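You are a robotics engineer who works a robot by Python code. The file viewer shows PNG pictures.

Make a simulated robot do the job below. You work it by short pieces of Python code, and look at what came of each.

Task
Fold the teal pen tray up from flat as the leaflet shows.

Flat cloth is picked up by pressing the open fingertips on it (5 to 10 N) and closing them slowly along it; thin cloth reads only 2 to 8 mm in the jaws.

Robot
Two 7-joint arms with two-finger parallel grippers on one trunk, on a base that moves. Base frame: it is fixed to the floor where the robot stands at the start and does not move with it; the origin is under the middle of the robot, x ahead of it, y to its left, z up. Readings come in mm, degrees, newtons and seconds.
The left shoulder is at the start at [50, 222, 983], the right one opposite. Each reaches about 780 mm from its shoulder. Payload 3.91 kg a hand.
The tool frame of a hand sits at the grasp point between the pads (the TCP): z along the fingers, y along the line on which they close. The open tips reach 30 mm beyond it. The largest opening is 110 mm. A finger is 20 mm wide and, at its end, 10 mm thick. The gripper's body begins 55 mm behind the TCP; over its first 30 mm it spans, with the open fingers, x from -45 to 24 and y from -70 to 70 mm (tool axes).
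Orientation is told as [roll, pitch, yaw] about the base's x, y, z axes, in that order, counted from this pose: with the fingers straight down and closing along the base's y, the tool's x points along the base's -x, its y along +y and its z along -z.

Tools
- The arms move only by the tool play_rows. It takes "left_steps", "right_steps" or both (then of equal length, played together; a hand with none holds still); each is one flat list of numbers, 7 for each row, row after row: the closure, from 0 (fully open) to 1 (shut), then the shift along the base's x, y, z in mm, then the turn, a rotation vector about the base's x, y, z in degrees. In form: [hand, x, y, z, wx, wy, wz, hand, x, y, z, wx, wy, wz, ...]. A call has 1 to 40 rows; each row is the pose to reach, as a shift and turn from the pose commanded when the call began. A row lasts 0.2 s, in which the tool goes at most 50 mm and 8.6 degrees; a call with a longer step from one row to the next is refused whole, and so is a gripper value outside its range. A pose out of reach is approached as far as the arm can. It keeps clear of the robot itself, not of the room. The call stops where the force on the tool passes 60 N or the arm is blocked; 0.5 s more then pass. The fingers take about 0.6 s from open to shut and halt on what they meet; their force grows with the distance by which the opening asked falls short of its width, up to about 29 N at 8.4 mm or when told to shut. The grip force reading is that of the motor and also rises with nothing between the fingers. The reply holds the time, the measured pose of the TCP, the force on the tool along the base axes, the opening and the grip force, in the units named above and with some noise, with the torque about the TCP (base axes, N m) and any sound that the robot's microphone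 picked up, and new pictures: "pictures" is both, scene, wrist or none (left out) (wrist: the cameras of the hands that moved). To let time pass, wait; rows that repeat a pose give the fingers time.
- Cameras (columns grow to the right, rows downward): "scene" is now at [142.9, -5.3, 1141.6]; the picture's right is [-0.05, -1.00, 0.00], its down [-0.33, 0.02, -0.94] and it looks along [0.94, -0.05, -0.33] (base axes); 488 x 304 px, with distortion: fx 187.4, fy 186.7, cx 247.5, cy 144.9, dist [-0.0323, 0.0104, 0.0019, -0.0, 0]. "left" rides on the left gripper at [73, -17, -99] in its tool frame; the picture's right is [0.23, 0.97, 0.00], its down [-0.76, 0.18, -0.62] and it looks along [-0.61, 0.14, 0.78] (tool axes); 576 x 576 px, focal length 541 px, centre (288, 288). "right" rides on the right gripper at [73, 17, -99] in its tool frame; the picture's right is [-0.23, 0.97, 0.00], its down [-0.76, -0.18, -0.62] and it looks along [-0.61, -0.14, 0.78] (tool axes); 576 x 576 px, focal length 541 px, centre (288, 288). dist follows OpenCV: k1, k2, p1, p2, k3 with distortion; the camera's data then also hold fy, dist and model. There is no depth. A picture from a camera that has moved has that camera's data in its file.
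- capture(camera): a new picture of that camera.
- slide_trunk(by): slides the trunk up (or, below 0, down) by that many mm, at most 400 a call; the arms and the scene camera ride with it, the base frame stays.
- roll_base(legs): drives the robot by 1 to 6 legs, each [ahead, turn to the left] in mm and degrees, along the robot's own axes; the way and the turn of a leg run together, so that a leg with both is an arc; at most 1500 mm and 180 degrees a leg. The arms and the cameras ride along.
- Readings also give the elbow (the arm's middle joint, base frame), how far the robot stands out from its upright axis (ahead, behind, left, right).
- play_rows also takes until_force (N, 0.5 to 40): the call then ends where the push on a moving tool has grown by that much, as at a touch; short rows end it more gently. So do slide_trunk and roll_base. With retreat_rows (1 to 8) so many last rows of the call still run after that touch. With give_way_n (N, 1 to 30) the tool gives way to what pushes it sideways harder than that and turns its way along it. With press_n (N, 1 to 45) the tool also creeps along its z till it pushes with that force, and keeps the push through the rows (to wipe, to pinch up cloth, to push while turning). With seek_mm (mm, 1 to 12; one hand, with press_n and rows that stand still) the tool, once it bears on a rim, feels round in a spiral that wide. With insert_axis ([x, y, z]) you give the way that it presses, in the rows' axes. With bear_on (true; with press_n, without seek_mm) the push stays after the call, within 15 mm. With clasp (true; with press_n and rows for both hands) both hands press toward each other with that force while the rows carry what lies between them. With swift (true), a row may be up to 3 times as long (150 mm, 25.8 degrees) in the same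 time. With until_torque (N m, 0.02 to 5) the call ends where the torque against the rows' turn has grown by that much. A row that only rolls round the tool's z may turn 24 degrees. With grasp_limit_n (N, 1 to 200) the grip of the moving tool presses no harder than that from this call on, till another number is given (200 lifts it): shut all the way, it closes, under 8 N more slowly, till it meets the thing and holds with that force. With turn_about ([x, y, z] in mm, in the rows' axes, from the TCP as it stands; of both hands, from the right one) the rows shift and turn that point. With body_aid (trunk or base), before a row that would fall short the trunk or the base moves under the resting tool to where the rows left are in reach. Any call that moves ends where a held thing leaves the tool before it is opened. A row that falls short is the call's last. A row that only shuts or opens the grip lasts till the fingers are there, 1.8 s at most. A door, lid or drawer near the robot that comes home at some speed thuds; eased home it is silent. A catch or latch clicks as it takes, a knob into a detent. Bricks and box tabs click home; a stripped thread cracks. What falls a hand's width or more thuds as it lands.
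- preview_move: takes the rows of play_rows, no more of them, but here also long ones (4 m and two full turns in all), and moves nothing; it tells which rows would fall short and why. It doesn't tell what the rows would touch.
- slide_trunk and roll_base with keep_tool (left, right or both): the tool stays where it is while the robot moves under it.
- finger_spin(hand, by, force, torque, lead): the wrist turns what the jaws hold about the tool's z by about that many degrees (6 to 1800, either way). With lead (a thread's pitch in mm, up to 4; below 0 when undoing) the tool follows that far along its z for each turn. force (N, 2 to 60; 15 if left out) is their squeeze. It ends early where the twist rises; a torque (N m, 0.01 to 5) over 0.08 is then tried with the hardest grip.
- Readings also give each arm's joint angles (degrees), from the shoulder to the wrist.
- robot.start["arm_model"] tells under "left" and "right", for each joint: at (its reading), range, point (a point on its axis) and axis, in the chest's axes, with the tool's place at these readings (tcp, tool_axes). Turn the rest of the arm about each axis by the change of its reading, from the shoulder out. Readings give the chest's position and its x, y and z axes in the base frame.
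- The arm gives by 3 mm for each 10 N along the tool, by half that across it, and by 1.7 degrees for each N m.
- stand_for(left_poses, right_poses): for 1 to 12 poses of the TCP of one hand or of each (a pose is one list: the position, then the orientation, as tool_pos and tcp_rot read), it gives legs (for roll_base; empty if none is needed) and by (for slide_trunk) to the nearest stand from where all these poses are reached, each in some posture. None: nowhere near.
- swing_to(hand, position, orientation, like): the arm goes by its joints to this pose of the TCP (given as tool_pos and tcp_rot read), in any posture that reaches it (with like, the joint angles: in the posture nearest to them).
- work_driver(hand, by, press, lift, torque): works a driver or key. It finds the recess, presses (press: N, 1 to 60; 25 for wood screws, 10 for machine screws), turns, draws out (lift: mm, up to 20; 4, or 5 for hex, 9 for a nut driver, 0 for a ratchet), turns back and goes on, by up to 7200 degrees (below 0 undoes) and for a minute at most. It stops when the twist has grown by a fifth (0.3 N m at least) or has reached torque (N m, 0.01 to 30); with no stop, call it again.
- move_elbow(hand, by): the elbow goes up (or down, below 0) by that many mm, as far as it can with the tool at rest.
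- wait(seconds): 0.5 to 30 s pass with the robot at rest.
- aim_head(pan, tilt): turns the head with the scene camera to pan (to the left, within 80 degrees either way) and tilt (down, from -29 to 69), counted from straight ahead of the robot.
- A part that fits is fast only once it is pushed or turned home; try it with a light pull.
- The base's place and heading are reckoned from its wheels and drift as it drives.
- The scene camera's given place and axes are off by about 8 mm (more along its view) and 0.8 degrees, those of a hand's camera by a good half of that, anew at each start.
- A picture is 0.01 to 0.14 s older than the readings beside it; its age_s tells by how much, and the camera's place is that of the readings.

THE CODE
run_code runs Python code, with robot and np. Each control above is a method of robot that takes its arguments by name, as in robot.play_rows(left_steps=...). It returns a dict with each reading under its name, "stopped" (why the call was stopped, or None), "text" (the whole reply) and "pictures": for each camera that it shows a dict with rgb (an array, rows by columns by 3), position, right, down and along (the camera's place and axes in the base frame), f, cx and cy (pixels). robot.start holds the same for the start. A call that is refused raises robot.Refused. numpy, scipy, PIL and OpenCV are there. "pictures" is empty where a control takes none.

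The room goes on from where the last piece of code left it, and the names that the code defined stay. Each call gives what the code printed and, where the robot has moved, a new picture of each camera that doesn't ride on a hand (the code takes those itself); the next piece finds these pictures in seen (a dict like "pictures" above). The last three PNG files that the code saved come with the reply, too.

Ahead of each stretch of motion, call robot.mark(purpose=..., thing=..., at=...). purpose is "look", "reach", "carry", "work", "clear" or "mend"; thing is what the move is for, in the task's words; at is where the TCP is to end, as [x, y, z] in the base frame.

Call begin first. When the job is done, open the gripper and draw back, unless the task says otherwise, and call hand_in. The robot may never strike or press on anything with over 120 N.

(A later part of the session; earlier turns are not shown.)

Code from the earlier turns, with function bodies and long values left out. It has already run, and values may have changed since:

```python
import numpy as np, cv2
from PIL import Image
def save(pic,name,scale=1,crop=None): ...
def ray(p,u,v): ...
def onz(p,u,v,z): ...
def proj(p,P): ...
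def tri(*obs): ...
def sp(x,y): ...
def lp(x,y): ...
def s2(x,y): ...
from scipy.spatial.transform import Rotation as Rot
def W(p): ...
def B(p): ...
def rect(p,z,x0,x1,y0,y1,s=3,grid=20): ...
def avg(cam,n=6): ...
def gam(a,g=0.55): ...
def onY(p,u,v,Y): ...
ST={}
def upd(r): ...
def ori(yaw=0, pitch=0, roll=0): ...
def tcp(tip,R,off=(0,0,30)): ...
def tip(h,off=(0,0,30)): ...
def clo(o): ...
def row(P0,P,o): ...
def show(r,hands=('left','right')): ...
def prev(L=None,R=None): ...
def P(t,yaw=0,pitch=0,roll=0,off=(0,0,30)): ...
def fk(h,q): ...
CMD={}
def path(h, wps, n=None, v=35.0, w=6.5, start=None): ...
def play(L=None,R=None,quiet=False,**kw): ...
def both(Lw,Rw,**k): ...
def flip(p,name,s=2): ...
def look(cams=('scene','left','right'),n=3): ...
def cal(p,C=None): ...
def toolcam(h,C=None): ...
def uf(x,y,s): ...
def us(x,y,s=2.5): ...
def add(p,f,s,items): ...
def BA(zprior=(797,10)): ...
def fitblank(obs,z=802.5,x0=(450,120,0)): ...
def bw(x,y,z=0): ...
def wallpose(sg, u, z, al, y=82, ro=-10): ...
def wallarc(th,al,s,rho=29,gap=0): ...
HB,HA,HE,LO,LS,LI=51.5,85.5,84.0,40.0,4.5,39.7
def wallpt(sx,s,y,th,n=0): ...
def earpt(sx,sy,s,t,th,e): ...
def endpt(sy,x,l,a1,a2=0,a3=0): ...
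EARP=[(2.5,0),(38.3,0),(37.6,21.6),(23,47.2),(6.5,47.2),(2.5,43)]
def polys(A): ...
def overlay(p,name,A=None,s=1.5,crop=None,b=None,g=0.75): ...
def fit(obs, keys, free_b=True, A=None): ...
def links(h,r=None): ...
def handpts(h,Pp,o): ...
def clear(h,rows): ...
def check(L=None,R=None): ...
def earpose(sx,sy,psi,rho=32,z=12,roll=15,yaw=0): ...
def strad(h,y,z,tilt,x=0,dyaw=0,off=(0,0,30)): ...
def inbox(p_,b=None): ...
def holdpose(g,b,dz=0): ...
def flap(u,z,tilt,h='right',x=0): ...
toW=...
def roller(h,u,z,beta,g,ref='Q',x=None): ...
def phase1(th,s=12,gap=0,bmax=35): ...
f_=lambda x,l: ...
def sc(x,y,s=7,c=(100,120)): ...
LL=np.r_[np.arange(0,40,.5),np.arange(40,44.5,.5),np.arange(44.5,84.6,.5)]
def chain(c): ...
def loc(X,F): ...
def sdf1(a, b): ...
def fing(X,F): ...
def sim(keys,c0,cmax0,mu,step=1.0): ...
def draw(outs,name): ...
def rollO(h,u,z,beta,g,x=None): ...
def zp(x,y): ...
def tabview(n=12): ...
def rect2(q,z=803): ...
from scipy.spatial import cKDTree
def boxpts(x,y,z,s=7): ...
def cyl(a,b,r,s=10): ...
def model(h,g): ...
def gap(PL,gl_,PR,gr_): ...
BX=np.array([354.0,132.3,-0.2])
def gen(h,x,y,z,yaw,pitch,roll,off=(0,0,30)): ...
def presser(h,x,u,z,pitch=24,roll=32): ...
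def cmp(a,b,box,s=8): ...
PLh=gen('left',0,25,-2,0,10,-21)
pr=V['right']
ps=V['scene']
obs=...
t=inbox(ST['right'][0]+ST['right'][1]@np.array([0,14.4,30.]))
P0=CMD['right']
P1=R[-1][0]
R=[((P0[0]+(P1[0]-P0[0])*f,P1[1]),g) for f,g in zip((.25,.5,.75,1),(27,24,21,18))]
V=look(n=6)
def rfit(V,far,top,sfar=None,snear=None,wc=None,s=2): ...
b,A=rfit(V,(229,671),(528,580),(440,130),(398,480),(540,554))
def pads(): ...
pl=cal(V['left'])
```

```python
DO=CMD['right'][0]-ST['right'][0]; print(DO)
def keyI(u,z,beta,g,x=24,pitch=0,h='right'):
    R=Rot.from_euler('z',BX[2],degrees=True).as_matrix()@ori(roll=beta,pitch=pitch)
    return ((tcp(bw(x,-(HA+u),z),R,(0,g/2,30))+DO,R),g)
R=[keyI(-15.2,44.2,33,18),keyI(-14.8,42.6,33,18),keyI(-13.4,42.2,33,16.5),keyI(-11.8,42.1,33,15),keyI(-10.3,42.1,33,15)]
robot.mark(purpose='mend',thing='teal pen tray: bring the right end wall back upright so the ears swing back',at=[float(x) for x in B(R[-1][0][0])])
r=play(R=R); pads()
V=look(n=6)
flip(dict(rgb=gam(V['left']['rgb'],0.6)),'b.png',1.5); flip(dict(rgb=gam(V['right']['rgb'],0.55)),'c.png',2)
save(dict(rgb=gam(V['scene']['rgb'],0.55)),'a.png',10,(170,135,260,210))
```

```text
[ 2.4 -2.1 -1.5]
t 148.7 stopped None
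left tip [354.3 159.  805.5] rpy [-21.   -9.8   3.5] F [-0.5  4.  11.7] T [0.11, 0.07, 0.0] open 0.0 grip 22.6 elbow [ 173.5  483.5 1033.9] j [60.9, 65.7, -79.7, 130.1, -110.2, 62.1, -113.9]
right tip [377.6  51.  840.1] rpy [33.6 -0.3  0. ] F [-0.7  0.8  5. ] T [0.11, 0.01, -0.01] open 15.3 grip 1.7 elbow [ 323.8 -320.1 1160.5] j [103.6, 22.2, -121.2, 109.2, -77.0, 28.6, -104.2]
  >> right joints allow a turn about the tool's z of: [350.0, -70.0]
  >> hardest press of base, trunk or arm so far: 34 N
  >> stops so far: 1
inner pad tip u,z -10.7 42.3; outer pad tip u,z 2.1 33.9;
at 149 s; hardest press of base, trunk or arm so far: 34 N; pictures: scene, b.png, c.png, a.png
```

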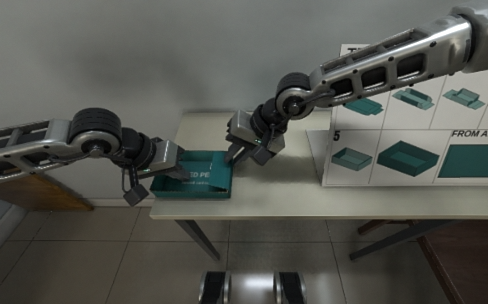

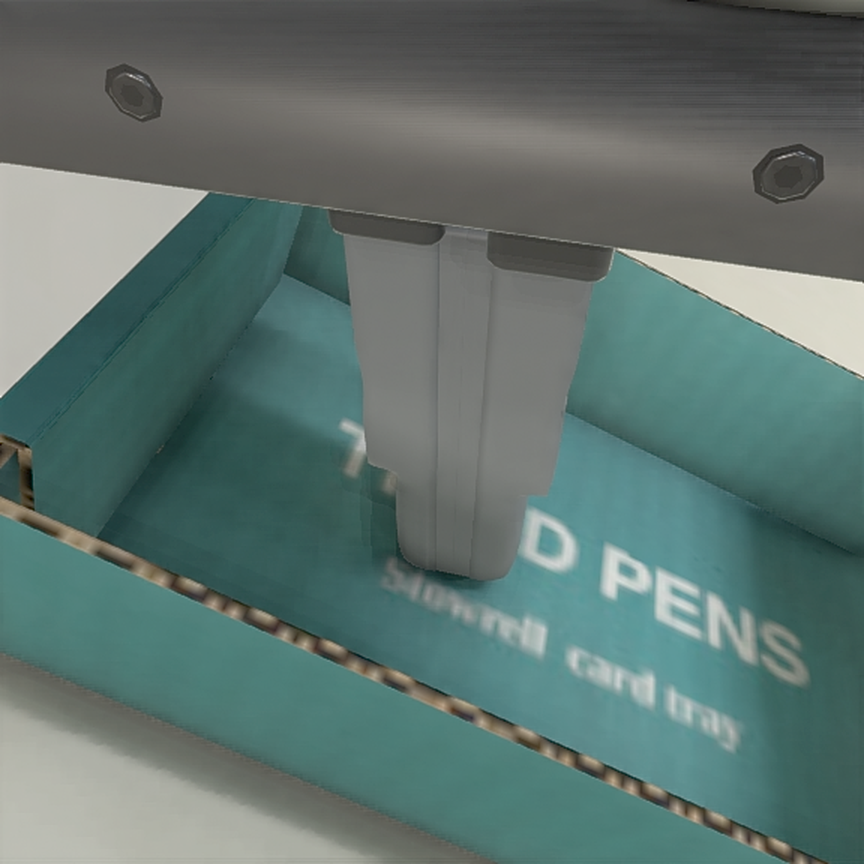

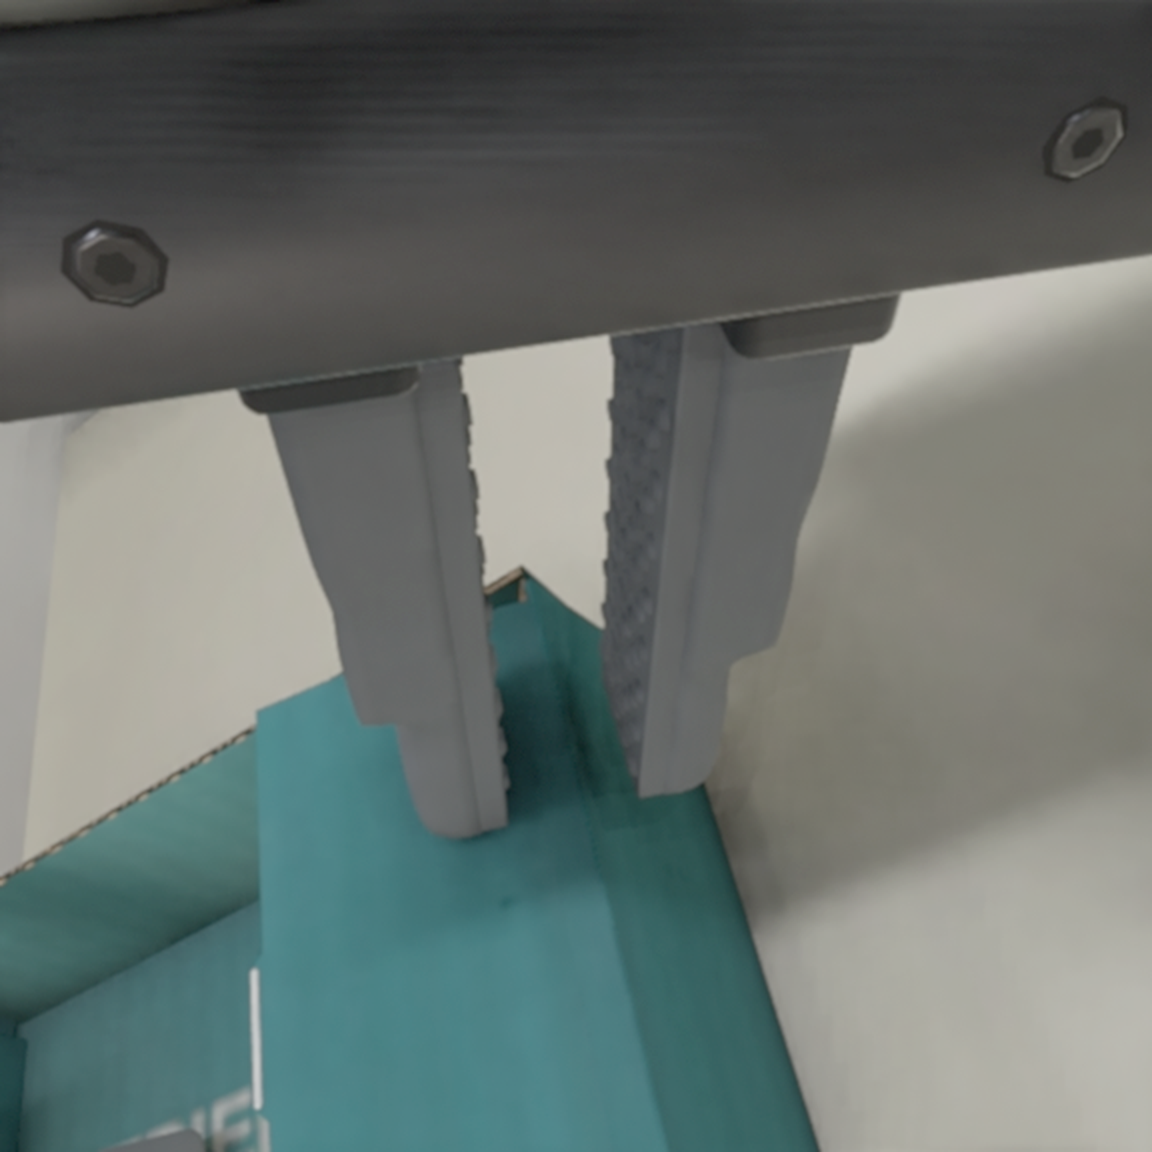

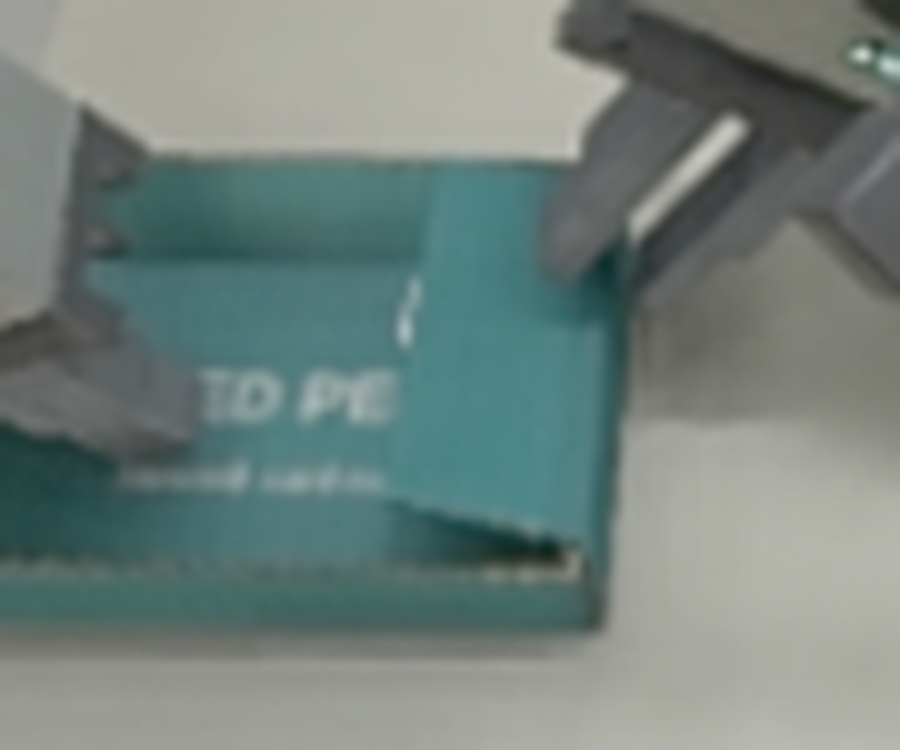

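```python
b,A=rfit(V,(257,712),(541,600),(437,165),(388,498),(523,568))
R=[keyI(-10.5,40.3,32,15),keyI(-10.5,38,31,15),keyI(-10.7,35.5,28.5,15),keyI(-11.1,33,25,15),keyI(-11.6,30,20.5,15),keyI(-12.1,27,16,15)]
robot.mark(purpose='work',thing='teal pen tray: roll the right inner wall in over the ears',at=[float(x) for x in B(R[-1][0][0])])
r=play(R=R); pads()
V=look(n=6)
flip(dict(rgb=gam(V['left']['rgb'],0.6)),'b.png',1.2); flip(dict(rgb=gam(V['right']['rgb'],0.55)),'c.png',2)
save(dict(rgb=gam(V['scene']['rgb'],0.55)),'a.png',10,(170,135,260,210))
```

```text
box [354.  132.3  -0.2] {'r1': 94.2, 'r2': 35.7, 'wf': 85.6} res [-1.3  0.6  6.9  9.4 -4.7  1.  -0.7 -3.  -2.4 -0.6]
t 150.8 stopped None
left tip [354.3 159.  805.5] rpy [-21.   -9.8   3.5] F [-0.9  3.6 11.9] T [0.08, 0.09, -0.01] open 0.0 grip 22.8 elbow [ 176.7  485.3 1042.1] j [60.8, 65.7, -79.7, 130.0, -110.3, 61.9, -113.9]
right tip [378.5  52.  826.3] rpy [16.6  0.1 -0.2] F [-0.6  2.7  1.5] T [0.09, 0.02, 0.02] open 15.3 grip 1.1 elbow [ 330.8 -251.9 1186.1] j [108.0, 9.1, -123.1, 102.3, -73.7, 41.3, -97.7]
  >> right joints allow a turn about the tool's z of: [310.0, -70.0]
  >> hardest press of base, trunk or arm so far: 34 N
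  >> stops so far: 1
inner pad tip u,z -12.6 26.4; outer pad tip u,z 2.0 22.1;
at 151 s; hardest press of base, trunk or arm so far: 34 N; pictures: scene, b.png, c.png, a.png
```

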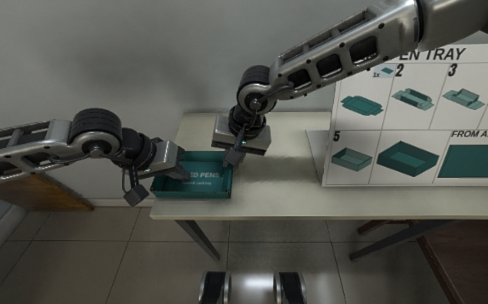

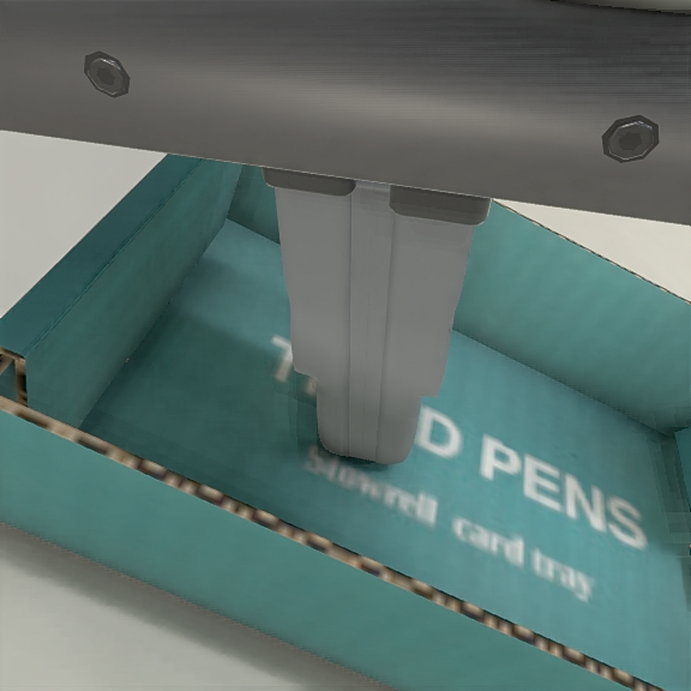

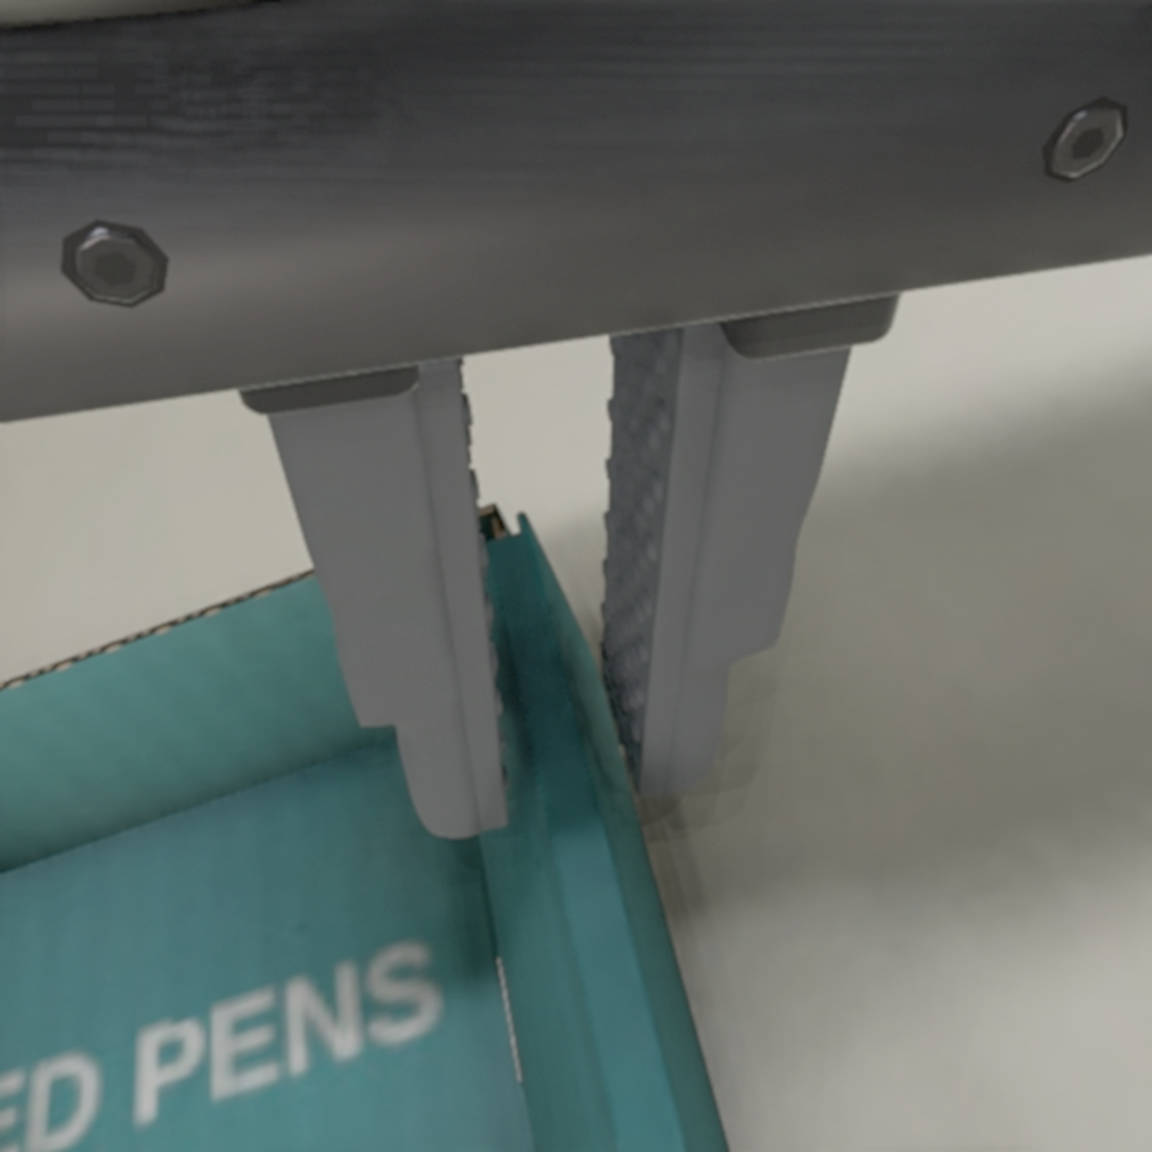

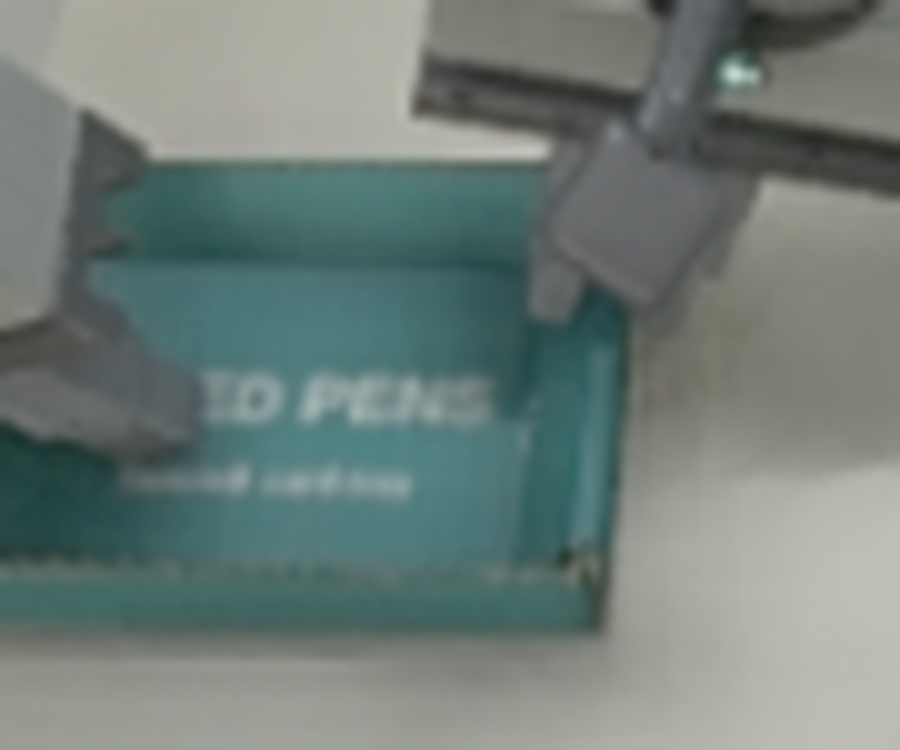

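```python
R=path('right',[keyI(-12.5,21,9,15,x=22,pitch=-6),keyI(-12.7,15,3,15,x=17,pitch=-18),keyI(-12.7,9.5,0,15,x=12,pitch=-32)],v=12,w=6)
print(len(R),[round(gap(PLh,0,p,g)) for p,g in R])
ok=check(R=R)
robot.mark(purpose='work',thing='teal pen tray: press the right inner wall out against the ears',at=[float(x) for x in B(R[-1][0][0])])
if ok:
    r=play(R=R); pads()
    Pp=keyI(-5.3,9.5,0,7,x=12,pitch=-32)[0]; P0=CMD['right']
    R=[((P0[0]+(Pp[0]-P0[0])*f,Pp[1]),g) for f,g in((.3,12),(.65,8),(1,3),(1,3),(1,3))]
    r=play(R=R,grasp_limit_n=8); pads()
V=look(n=6)
flip(dict(rgb=gam(V['right']['rgb'],0.55)),'c.png',2)
save(dict(rgb=gam(V['scene']['rgb'],0.55)),'a.png',10,(170,135,260,210))
```

```text
9 [51, 46, 41, 36, 33, 31, 30, 30, 32]
every row is in reach
right 9 rows clear: wall 79 leaflet 62 body over table 57
t 153.5 stopped None
left tip [356.  156.9 804.2] rpy [-21.2  -9.8   3.4] F [-1.9  2.2 14.7] T [0.08, 0.07, -0.05] open 0.0 grip 22.5 elbow [ 176.7  485.3 1042.1] j [60.7, 65.8, -79.7, 130.0, -110.3, 61.7, -114.0]
right tip [366.7  52.7 811.5] rpy [ 0.7 32.   0.1] F [1.5 1.6 4.8] T [0.15, -0.06, -0.06] open 16.0 grip 2.4 elbow [ 342.6 -179.7 1100.3] j [90.9, -4.7, -115.6, 61.2, -47.5, 84.3, -124.1]
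  >> right joints allow a turn about the tool's z of: [310.0, -50.0]
  >> hardest press of base, trunk or arm so far: 34 N
  >> stops so far: 1
inner pad tip u,z -14.0 9.5; outer pad tip u,z 2.0 9.4; 
t 154.5 stopped None
left tip [356.  156.9 804.2] rpy [-21.2  -9.8   3.4] F [-0.7  1.8 14.6] T [0.03, 0.1, 0.0] open 0.0 grip 22.6 elbow [ 176.7  485.3 1042.1] j [60.7, 65.8, -79.7, 130.0, -110.2, 61.7, -114.1]
right tip [366.2  48.1 810.8] rpy [ 0.1 32.3 -0.5] F [-0.   1.1  3.7] T [0.05, -0.05, -0.13] open 6.3 grip 6.7 elbow [ 348.3 -183.2 1100.6] j [91.0, -4.3, -115.7, 61.5, -47.4, 84.5, -123.8]
  >> right joints allow a turn about the tool's z of: [310.0, -50.0]
  >> hardest press of base, trunk or arm so far: 34 N
  >> stops so far: 1
inner pad tip u,z -4.5 8.8; outer pad tip u,z 1.8 8.8;
at 155 s; hardest press of base, trunk or arm so far: 34 N; pictures: scene, c.png, a.png
```

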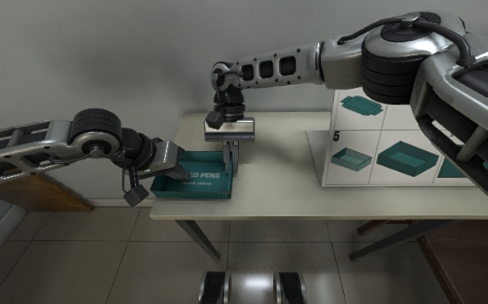

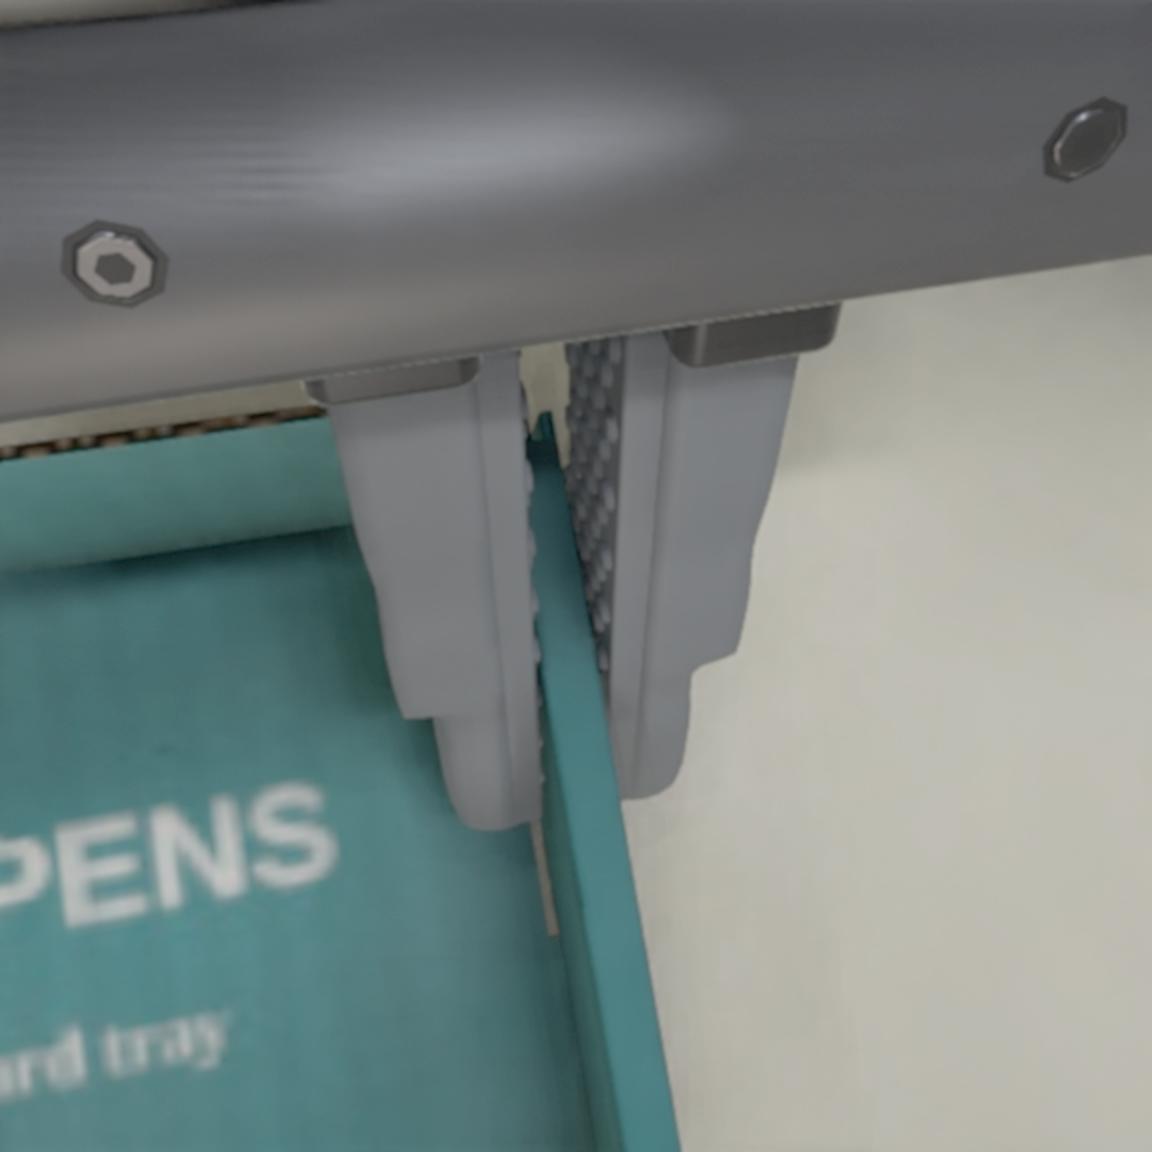

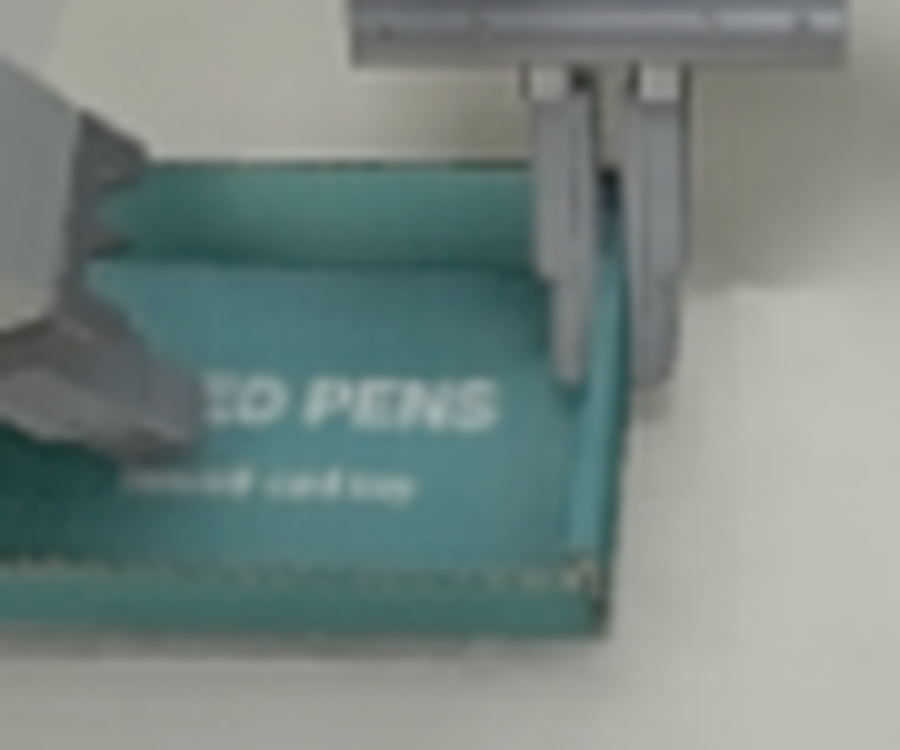

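```python
q=robot.capture(camera='right'); print(q['text'][-400:]); print(list(q.keys()))
def tabviewR(n=12,name='a.png'):
    p=avg('right',n); p['cam']='right'; f=p['rgb'][::-1,::-1].astype(float)
    im=np.clip(gam(f[390:500,245:320],0.6).astype(float)*1.6-60,0,255).astype(np.uint8)
    Image.fromarray(im).resize((75*10,110*10),Image.BICUBIC).save(name); return p
pR0=tabviewR()
BX[0]-=1.0
def pressL(x,u,z): return gen('left',x,-(HA+u),z,0,30,-25)
L=path('left',[(gen('left',-4,14,34,0,13,-21),0),(gen('left',-16,-40,60,0,23,-24),0),(gen('left',-24,-76,62,0,29,-25),0),(pressL(-25,-1,54),0)],v=30,w=6)
print(len(L),[round(gap(p,0,ST['right'],7)) for p,g in L])
ok=check(L=L)
for p,g in L: print(np.round(inbox(p[0]+p[1]@[0,0,30])))
```

```text
taken
['stopped', 'text', 'taken', 'pictures']
7 [38, 41, 23, 7, 10, 19, 26]
left hand would fall short: row 5, 6, 7 (row 5: joint 4 at its end (1 is at the shoulder); short by 19.0 mm and 3.0 degrees; the last pose is in reach with the trunk moved by 50.0 mm; with body_aid the robot looks for a place from which the rows are in reach)
left 7 rows clear: wall 232 leaflet 220 body over table 71
[-1. 22. 16.]
[-4. 14. 33.]
[-8. -2. 47.]
[-14. -29.  58.]
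[-19. -53.  61.]
[-23. -72.  62.]
[-25. -84.  54.]
at 155 s; hardest press of base, trunk or arm so far: 34 N; pictures: scene, a.png
```

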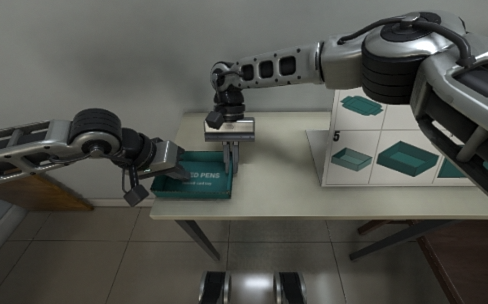

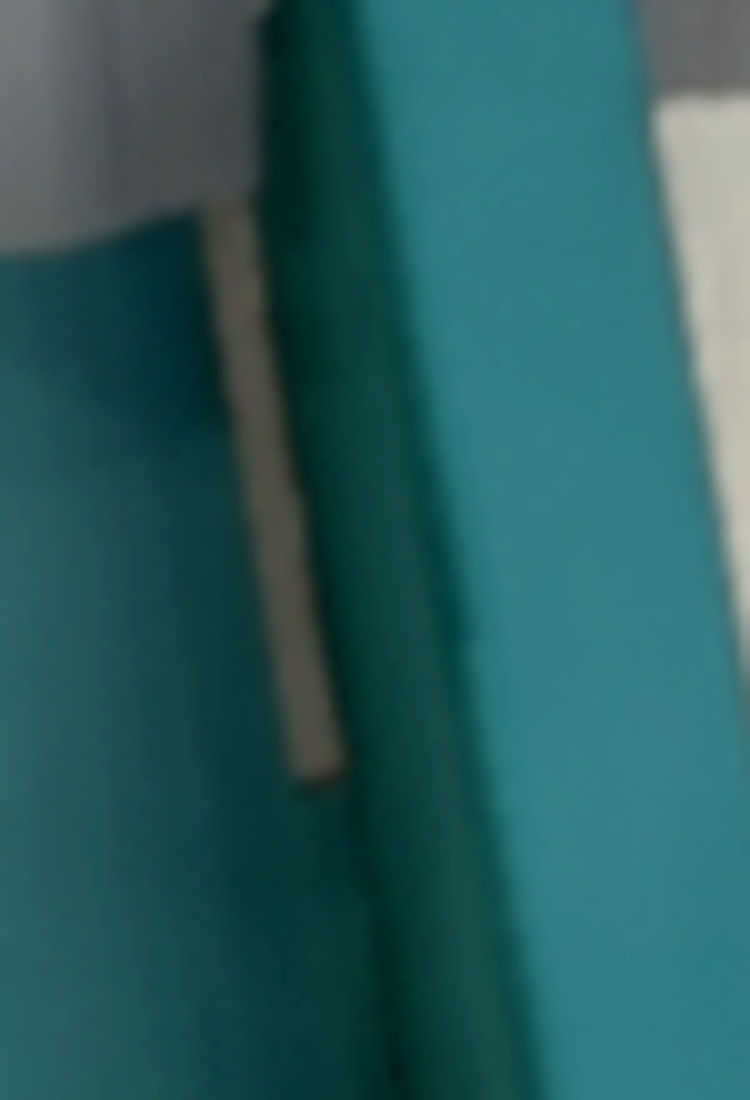

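```python
for pi,ro in((30,-12),(30,-5),(30,0),(25,-12),(25,-5),(25,0),(22,-18),(20,-10),(28,5)):
    Pe=gen('left',-27,-(HA-1),54,0,pi,ro); Pd=gen('left',-27,-(HA-1),34,0,pi,ro)
    L=path('left',[(gen('left',-12,20,30,0,16,-19),0),(gen('left',-26,-25,60,0,pi-3,(ro-14)/2),0),(gen('left',-29,-72,63,0,pi,ro),0),(Pe,0)],v=30,w=6)
    q=prev(L+[(Pd,0)])['text']
    print(pi,ro,len(L),[round(gap(p,0,ST['right'],7)) for p,g in L],q[:160])
```

```text
30 -12 8 [42, 46, 33, 21, 21, 26, 28, 29] left hand would fall short: row 4, 5, 6, 7, 8 (row 4: joint 4 at its end (1 is at the shoulder); short by 23.0 mm and 5.0 degrees; another posture of the arm re
30 -5 8 [43, 45, 32, 19, 21, 26, 28, 29] left hand would fall short: row 4, 5, 6, 7 (row 4: joint 4 at its end (1 is at the shoulder); short by 22.0 mm and 5.0 degrees; another posture of the arm reach
30 0 9 [42, 46, 35, 23, 17, 23, 27, 28, 29] left hand would fall short: row 4, 5, 6, 7 (row 4: joint 4 at its end (1 is at the shoulder); short by 10.0 mm and 3.0 degrees; another posture of the arm reach
25 -12 8 [42, 46, 32, 15, 13, 18, 20, 21] left hand would fall short: row 4, 5, 6 (row 4: joint 4 at its end (1 is at the shoulder); short by 10.0 mm and 1.0 degrees; another posture of the arm reaches 
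25 -5 8 [42, 46, 30, 12, 14, 18, 20, 21] left hand would fall short: row 4, 5 (row 4: joint 4 at its end (1 is at the shoulder); short by 10.0 mm and 2.0 degrees; another posture of the arm reaches the
25 0 8 [43, 45, 29, 12, 14, 19, 20, 21] left hand would fall short: row 4 (row 4: joint 4 at its end (1 is at the shoulder); short by 7.0 mm and 1.0 degrees; another posture of the arm reaches the las
22 -18 7 [43, 44, 24, 9, 12, 14, 17] left hand would fall short: row 5 (row 5: joint 4 at its end (1 is at the shoulder); short by 17.0 mm and 2.0 degrees; another posture of the arm reaches the la
20 -10 8 [43, 46, 30, 9, 5, 10, 13, 14] every row is in reach
28 5 9 [43, 46, 34, 20, 14, 20, 24, 25, 25] left hand would fall short: row 4, 5, 6 (row 4: joint 4 at its end (1 is at the shoulder); short by 8.0 mm and 2.0 degrees; another posture of the arm reaches t
at 155 s; hardest press of base, trunk or arm so far: 34 N; pictures: scene
```

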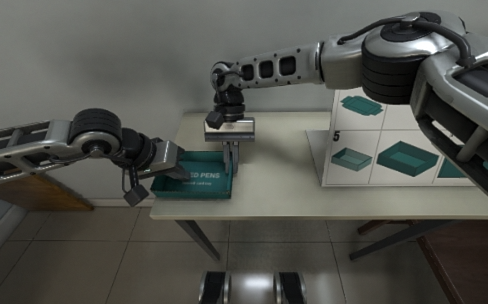

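```python
best=[]
for (x1,z1,p1,r1_) in((-14,16,15,-12),(-18,18,13,-10)):
  for (x2,y2,z2,p2,r2_) in((-24,-30,32,21,-2),(-26,-30,36,20,0),(-24,-35,34,24,2),(-28,-35,42,21,2)):
    for pi,ro in((29,0),(29,-4),(27,0)):
        Pe=gen('left',-28,-(HA-1),54,0,pi,ro); Pd=gen('left',-28,-(HA-1),34,0,pi,ro)
        L=path('left',[(gen('left',x1,12,z1,0,p1,r1_),0),(gen('left',x2,y2,z2,0,p2,r2_),0),(gen('left',-30,-64,58,0,pi-1,ro+1),0),(Pe,0)],v=26,w=5.5)
        q=prev(L+[(Pd,0)])['text']; gp=[round(gap(p,0,ST['right'],7)) for p,g in L]
        if 'every' in q: best.append((min(gp),L,gp,(x1,z1,p1,r1_,x2,y2,z2,p2,r2_,pi,ro)))
best.sort(key=lambda t:-t[0])
for b_ in best[:8]: print(b_[2],b_[3])
def boxclear(h,rows,sub=4):
    pts=[wallpt(sx,s,y,83) for sx in(-1,1) for s in(20,30,41) for y in np.arange(-84,85,3.)]+[np.array([x,sy*(HA+u),z]) for sy in(-1,1) for u in(-5,2) for z in(20,30,38,44) for x in np.arange(-52,53,3.)]
    T=cKDTree(toW(np.array(pts),BX)); o=[]; P0=CMD.get(h) or ST[h]
    for p,g in rows:
        m=np.vstack([boxpts((-10,10),(-g/2-10,g/2+10),(0,30),2.5),boxpts((-11,11),(-g/2-14,g/2+14),(-55,0),4),boxpts((-45,24),(-58,58),(-100,-55))])
        d=[]
        for f in np.arange(1,sub+1)/sub:
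            R_=Rot.from_rotvec(f*Rot.from_matrix(p[1]@P0[1].T).as_rotvec()).as_matrix()@P0[1]
            d.append(T.query(P0[0]+(p[0]-P0[0])*f+m@R_.T)[0].min())
        o.append(round(min(d))); P0=p
    return o
if best: print(boxclear('left',best[0][1])); print([np.round(inbox(p[0]+p[1]@[0,0,30])).tolist() for p,g in best[0][1]])
```

```text
[32, 34, 30, 19, 17, 23, 25, 24, 24, 25] (-14, 16, 15, -12, -24, -35, 34, 24, 2, 27, 0)
[32, 34, 30, 18, 16, 23, 26, 26, 28, 28] (-14, 16, 15, -12, -24, -35, 34, 24, 2, 29, 0)
[32, 34, 30, 19, 16, 22, 26, 26, 28, 28] (-14, 16, 15, -12, -24, -35, 34, 24, 2, 29, -4)
[31, 34, 28, 17, 16, 23, 25, 24, 24, 25] (-18, 18, 13, -10, -24, -35, 34, 24, 2, 27, 0)
[32, 35, 29, 15, 17, 23, 26, 28, 28] (-14, 16, 15, -12, -24, -30, 32, 21, -2, 29, 0)
[32, 34, 29, 15, 17, 23, 26, 28, 28] (-14, 16, 15, -12, -24, -30, 32, 21, -2, 29, -4)
[32, 35, 29, 15, 17, 22, 23, 24, 25] (-14, 16, 15, -12, -24, -30, 32, 21, -2, 27, 0)
[32, 35, 28, 15, 16, 21, 25, 28, 28] (-14, 16, 15, -12, -28, -35, 42, 21, 2, 29, 0)
[16, 22, 23, 20, 18, 17, 17, 16, 9, 5]
[[-4.0, 22.0, 4.0], [-9.0, 18.0, 10.0], [-14.0, 12.0, 16.0], [-17.0, 2.0, 21.0], [-20.0, -11.0, 25.0], [-22.0, -26.0, 30.0], [-26.0, -42.0, 40.0], [-29.0, -56.0, 55.0], [-30.0, -70.0, 58.0], [-28.0, -84.0, 54.0]]
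at 155 s; hardest press of base, trunk or arm so far: 34 N; pictures: scene
```

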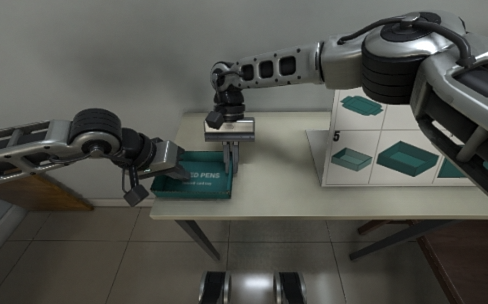

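```python
Pe=gen('left',-28,-(HA-1),54,0,29,-4)
L=path('left',[(gen('left',-2,24,11,0,11,-19),0),(gen('left',-14,10,19,0,16,-11),0),(gen('left',-25,-35,34,0,25,2),0),(gen('left',-30,-64,58,0,28,-3),0),(Pe,0)],v=26,w=5.5)
print(len(L),[round(gap(p,0,ST['right'],7)) for p,g in L],boxclear('left',L))
if check(L=L):
    robot.mark(purpose='reach',thing='teal pen tray: top of the right inner wall',at=[float(x) for x in B(Pe[0])])
    r=play(L=L)
    V=look(n=6)
    flip(dict(rgb=gam(V['left']['rgb'],0.6)),'b.png',2); flip(dict(rgb=gam(V['right']['rgb'],0.55)),'c.png',1.5); pR1=tabviewR()
```

```text
10 [35, 36, 31, 20, 17, 25, 28, 26, 28, 28] [17, 28, 25, 21, 18, 16, 16, 16, 10, 5]
every row is in reach
left 10 rows clear: wall 233 leaflet 183 body over table 68
t 157.0 stopped None
left tip [326.   48.  852.7] rpy [ -4.1 -29.3   1.9] F [-0.2 -0.1 -0.6] T [0.0, 0.03, 0.0] open 0.0 grip 22.8 elbow [ 321.4  331.  1046.1] j [77.4, 25.4, -95.9, 139.2, -134.4, 99.9, -67.6]
right tip [366.6  47.7 810.5] rpy [ 0.  32.5 -0.3] F [-0.1 -0.3  5.4] T [-0.04, -0.01, -0.01] open 6.2 grip 6.2 elbow [ 343.7 -182.5 1103.8] j [91.2, -4.7, -116.9, 61.2, -46.5, 84.2, -124.6]
  >> left joints allow a turn about the tool's z of: [160.0, -260.0]
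  >> hardest press of base, trunk or arm so far: 34 N
  >> stops so far: 1
at 157 s; hardest press of base, trunk or arm so far: 34 N; pictures: scene, b.png, c.png, a.png
```

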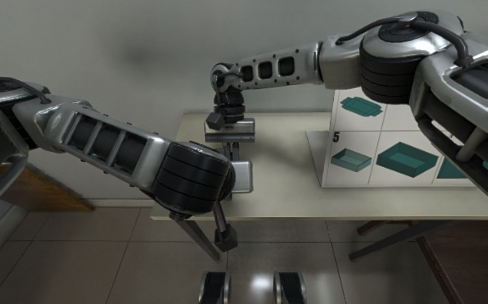

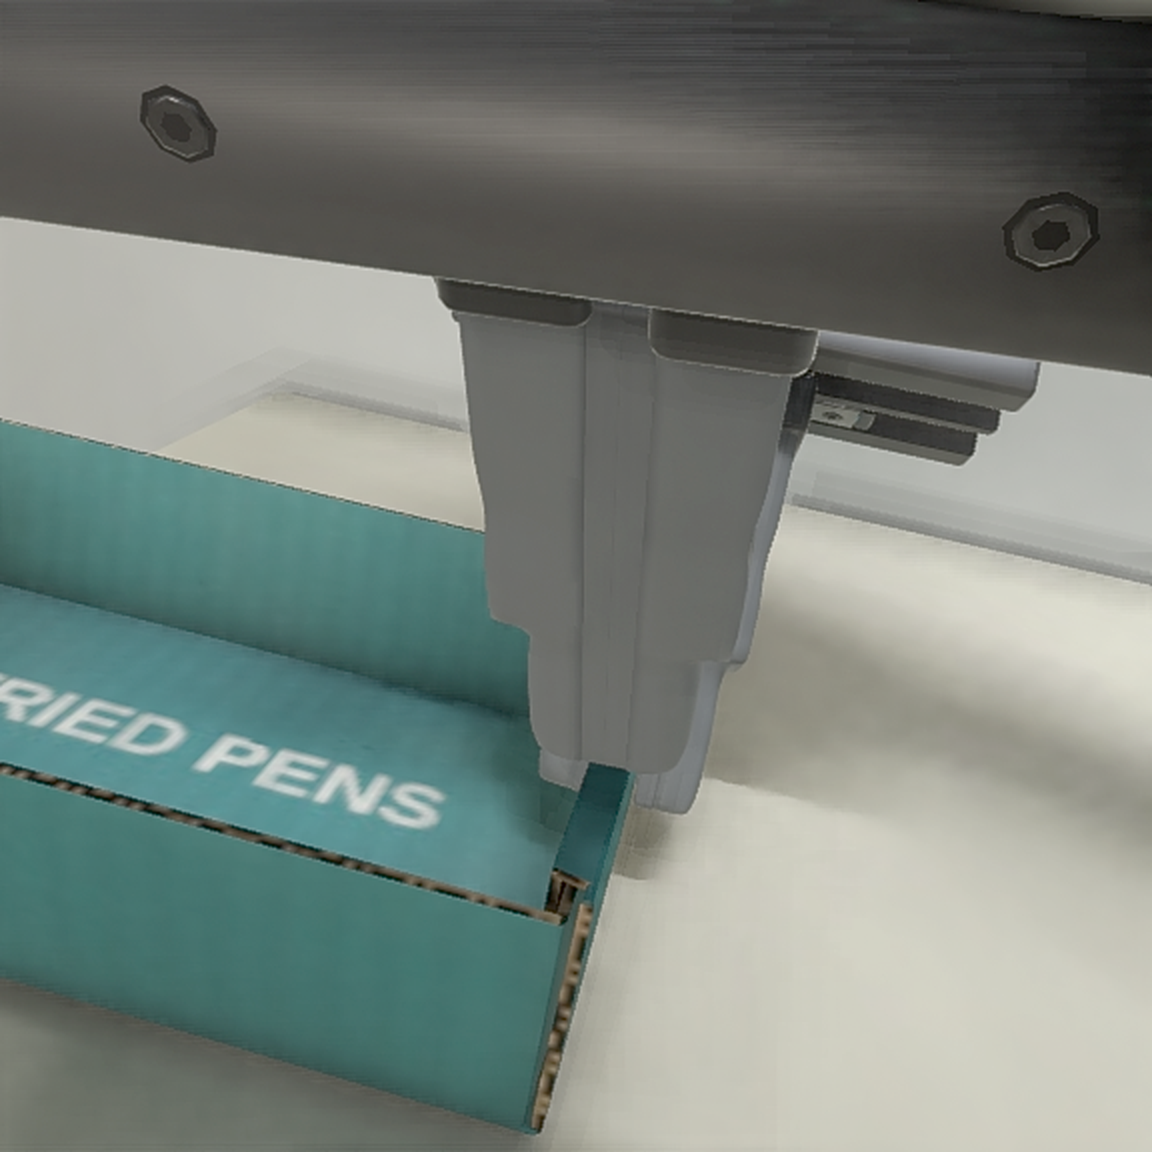

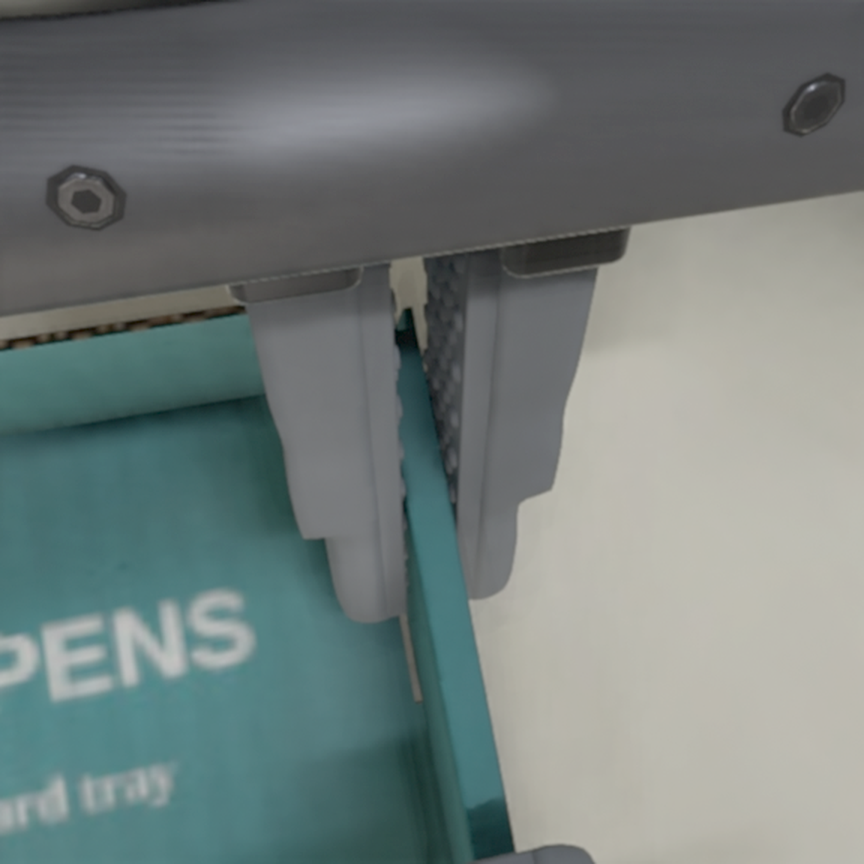

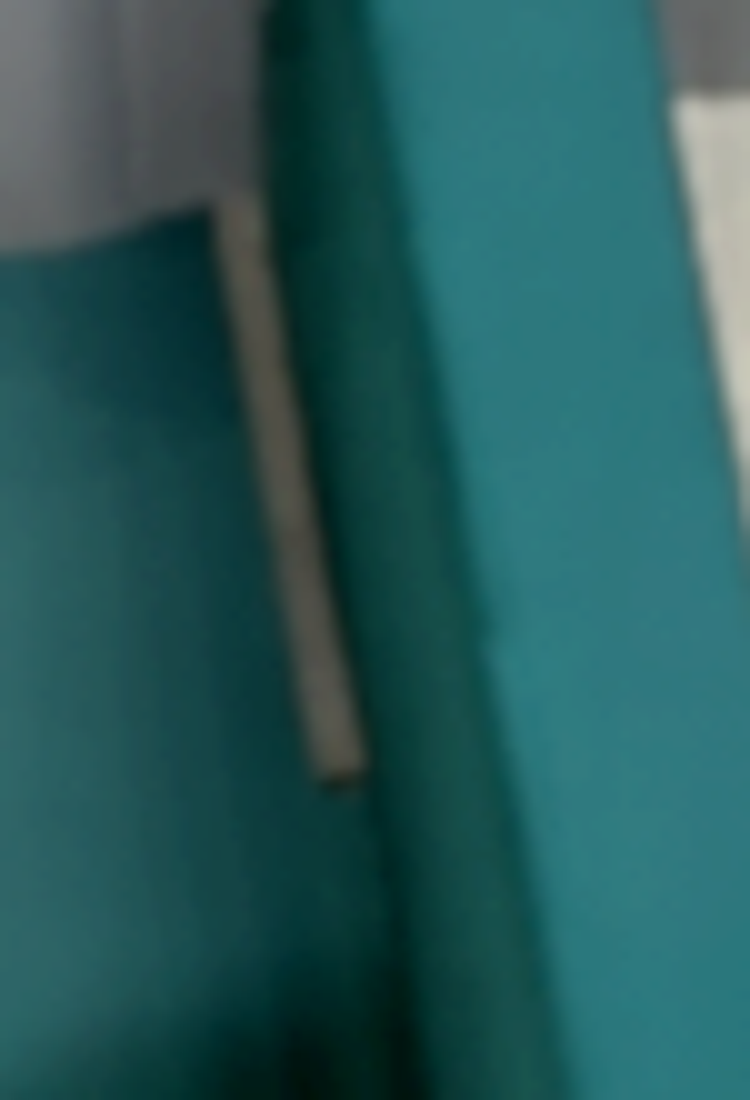

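```python
robot.mark(purpose='work',thing='teal pen tray: press the top of the right inner wall down so its tab drops into the slot',at=[float(x) for x in B(ST['left'][0]-[0,0,4])])
r=play(L=[(CMD['left'],0)]*3,press_n=26,insert_axis=[0,0,-1],bear_on=True)
print(r['text'])
V=look(n=6)
flip(dict(rgb=gam(V['left']['rgb'],0.6)),'b.png',2); flip(dict(rgb=gam(V['right']['rgb'],0.55)),'c.png',1.5); pR2=tabviewR()
```

```text
t 157.9 stopped None
left tip [326.5  48.3 845.5] rpy [ -4.5 -29.8   1.9] F [-4.4  2.8 21.5] T [0.08, -0.06, 0.02] open 0.0 grip 22.9 elbow [ 317.9  331.1 1037.1] j [76.4, 25.5, -97.4, 139.0, -136.9, 99.2, -67.4]
right tip [366.3  47.4 810. ] rpy [ 0.1 32.1 -0.3] F [ 0.8 -1.   2.2] T [0.13, 0.04, 0.01] open 6.3 grip 6.5 elbow [ 341.4 -182.9 1103.1] j [91.1, -4.6, -117.0, 61.2, -46.7, 83.9, -124.6]
  >> left joints allow a turn about the tool's z of: [160.0, -260.0]
  >> heard: click
  >> hardest press of base, trunk or arm so far: 34 N
  >> stops so far: 1
time: 157.9
left_tool_pos: [644.5, -122.7, 871.5]
left_tcp_rot: [-4.5, -29.8, 11.1]
left_wrist_force: [-4.8, 2.1, 21.5]
left_mean force: [-1.92, 1.22, 9.68]
left_still pressing with: 26
left_wrist_torque: [0.09, -0.05, 0.02]
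left_opening: 0.0
left_gripper_force: 22.9
left_joint angles: [76.4, 25.5, -97.4, 139.0, -136.9, 99.2, -67.4]
left_elbow: [605.9, 155.7, 1037.1]
right_tool_pos: [714.8, -114.2, 835.4]
right_tcp_rot: [0.1, 32.1, 8.9]
right_wrist_force: [1.0, -0.9, 2.2]
right_mean force: [0.0, -0.18, 2.62]
right_wrist_torque: [0.12, 0.06, 0.01]
right_opening: 6.3
right_gripper_force: 6.5
right_joint angles: [91.1, -4.6, -117.0, 61.2, -46.7, 83.9, -124.6]
right_elbow: [711.3, -348.0, 1103.1]
left joints allow a turn about the tool's z of: [160.0, -260.0]
trunk travel left (down, up): [-346.0, 136.0]
robot x, y, heading: [342.2, -218.6, 9.4]
stands out: [543.0, 293.0, 395.0, 293.0]
chest position: [342.5, -223.1, 1107.0]
chest axes: [[0.9876, 0.1569, 0.0015], [-0.1569, 0.9876, 0.0], [-0.0015, -0.0002, 1.0]]
head pan, tilt: [-0.1, 50.0]
heard: click
hardest press of base, trunk or arm so far: 34 N
stops so far: 1
at 158 s; hardest press of base, trunk or arm so far: 34 N; pictures: scene, b.png, c.png, a.png
```

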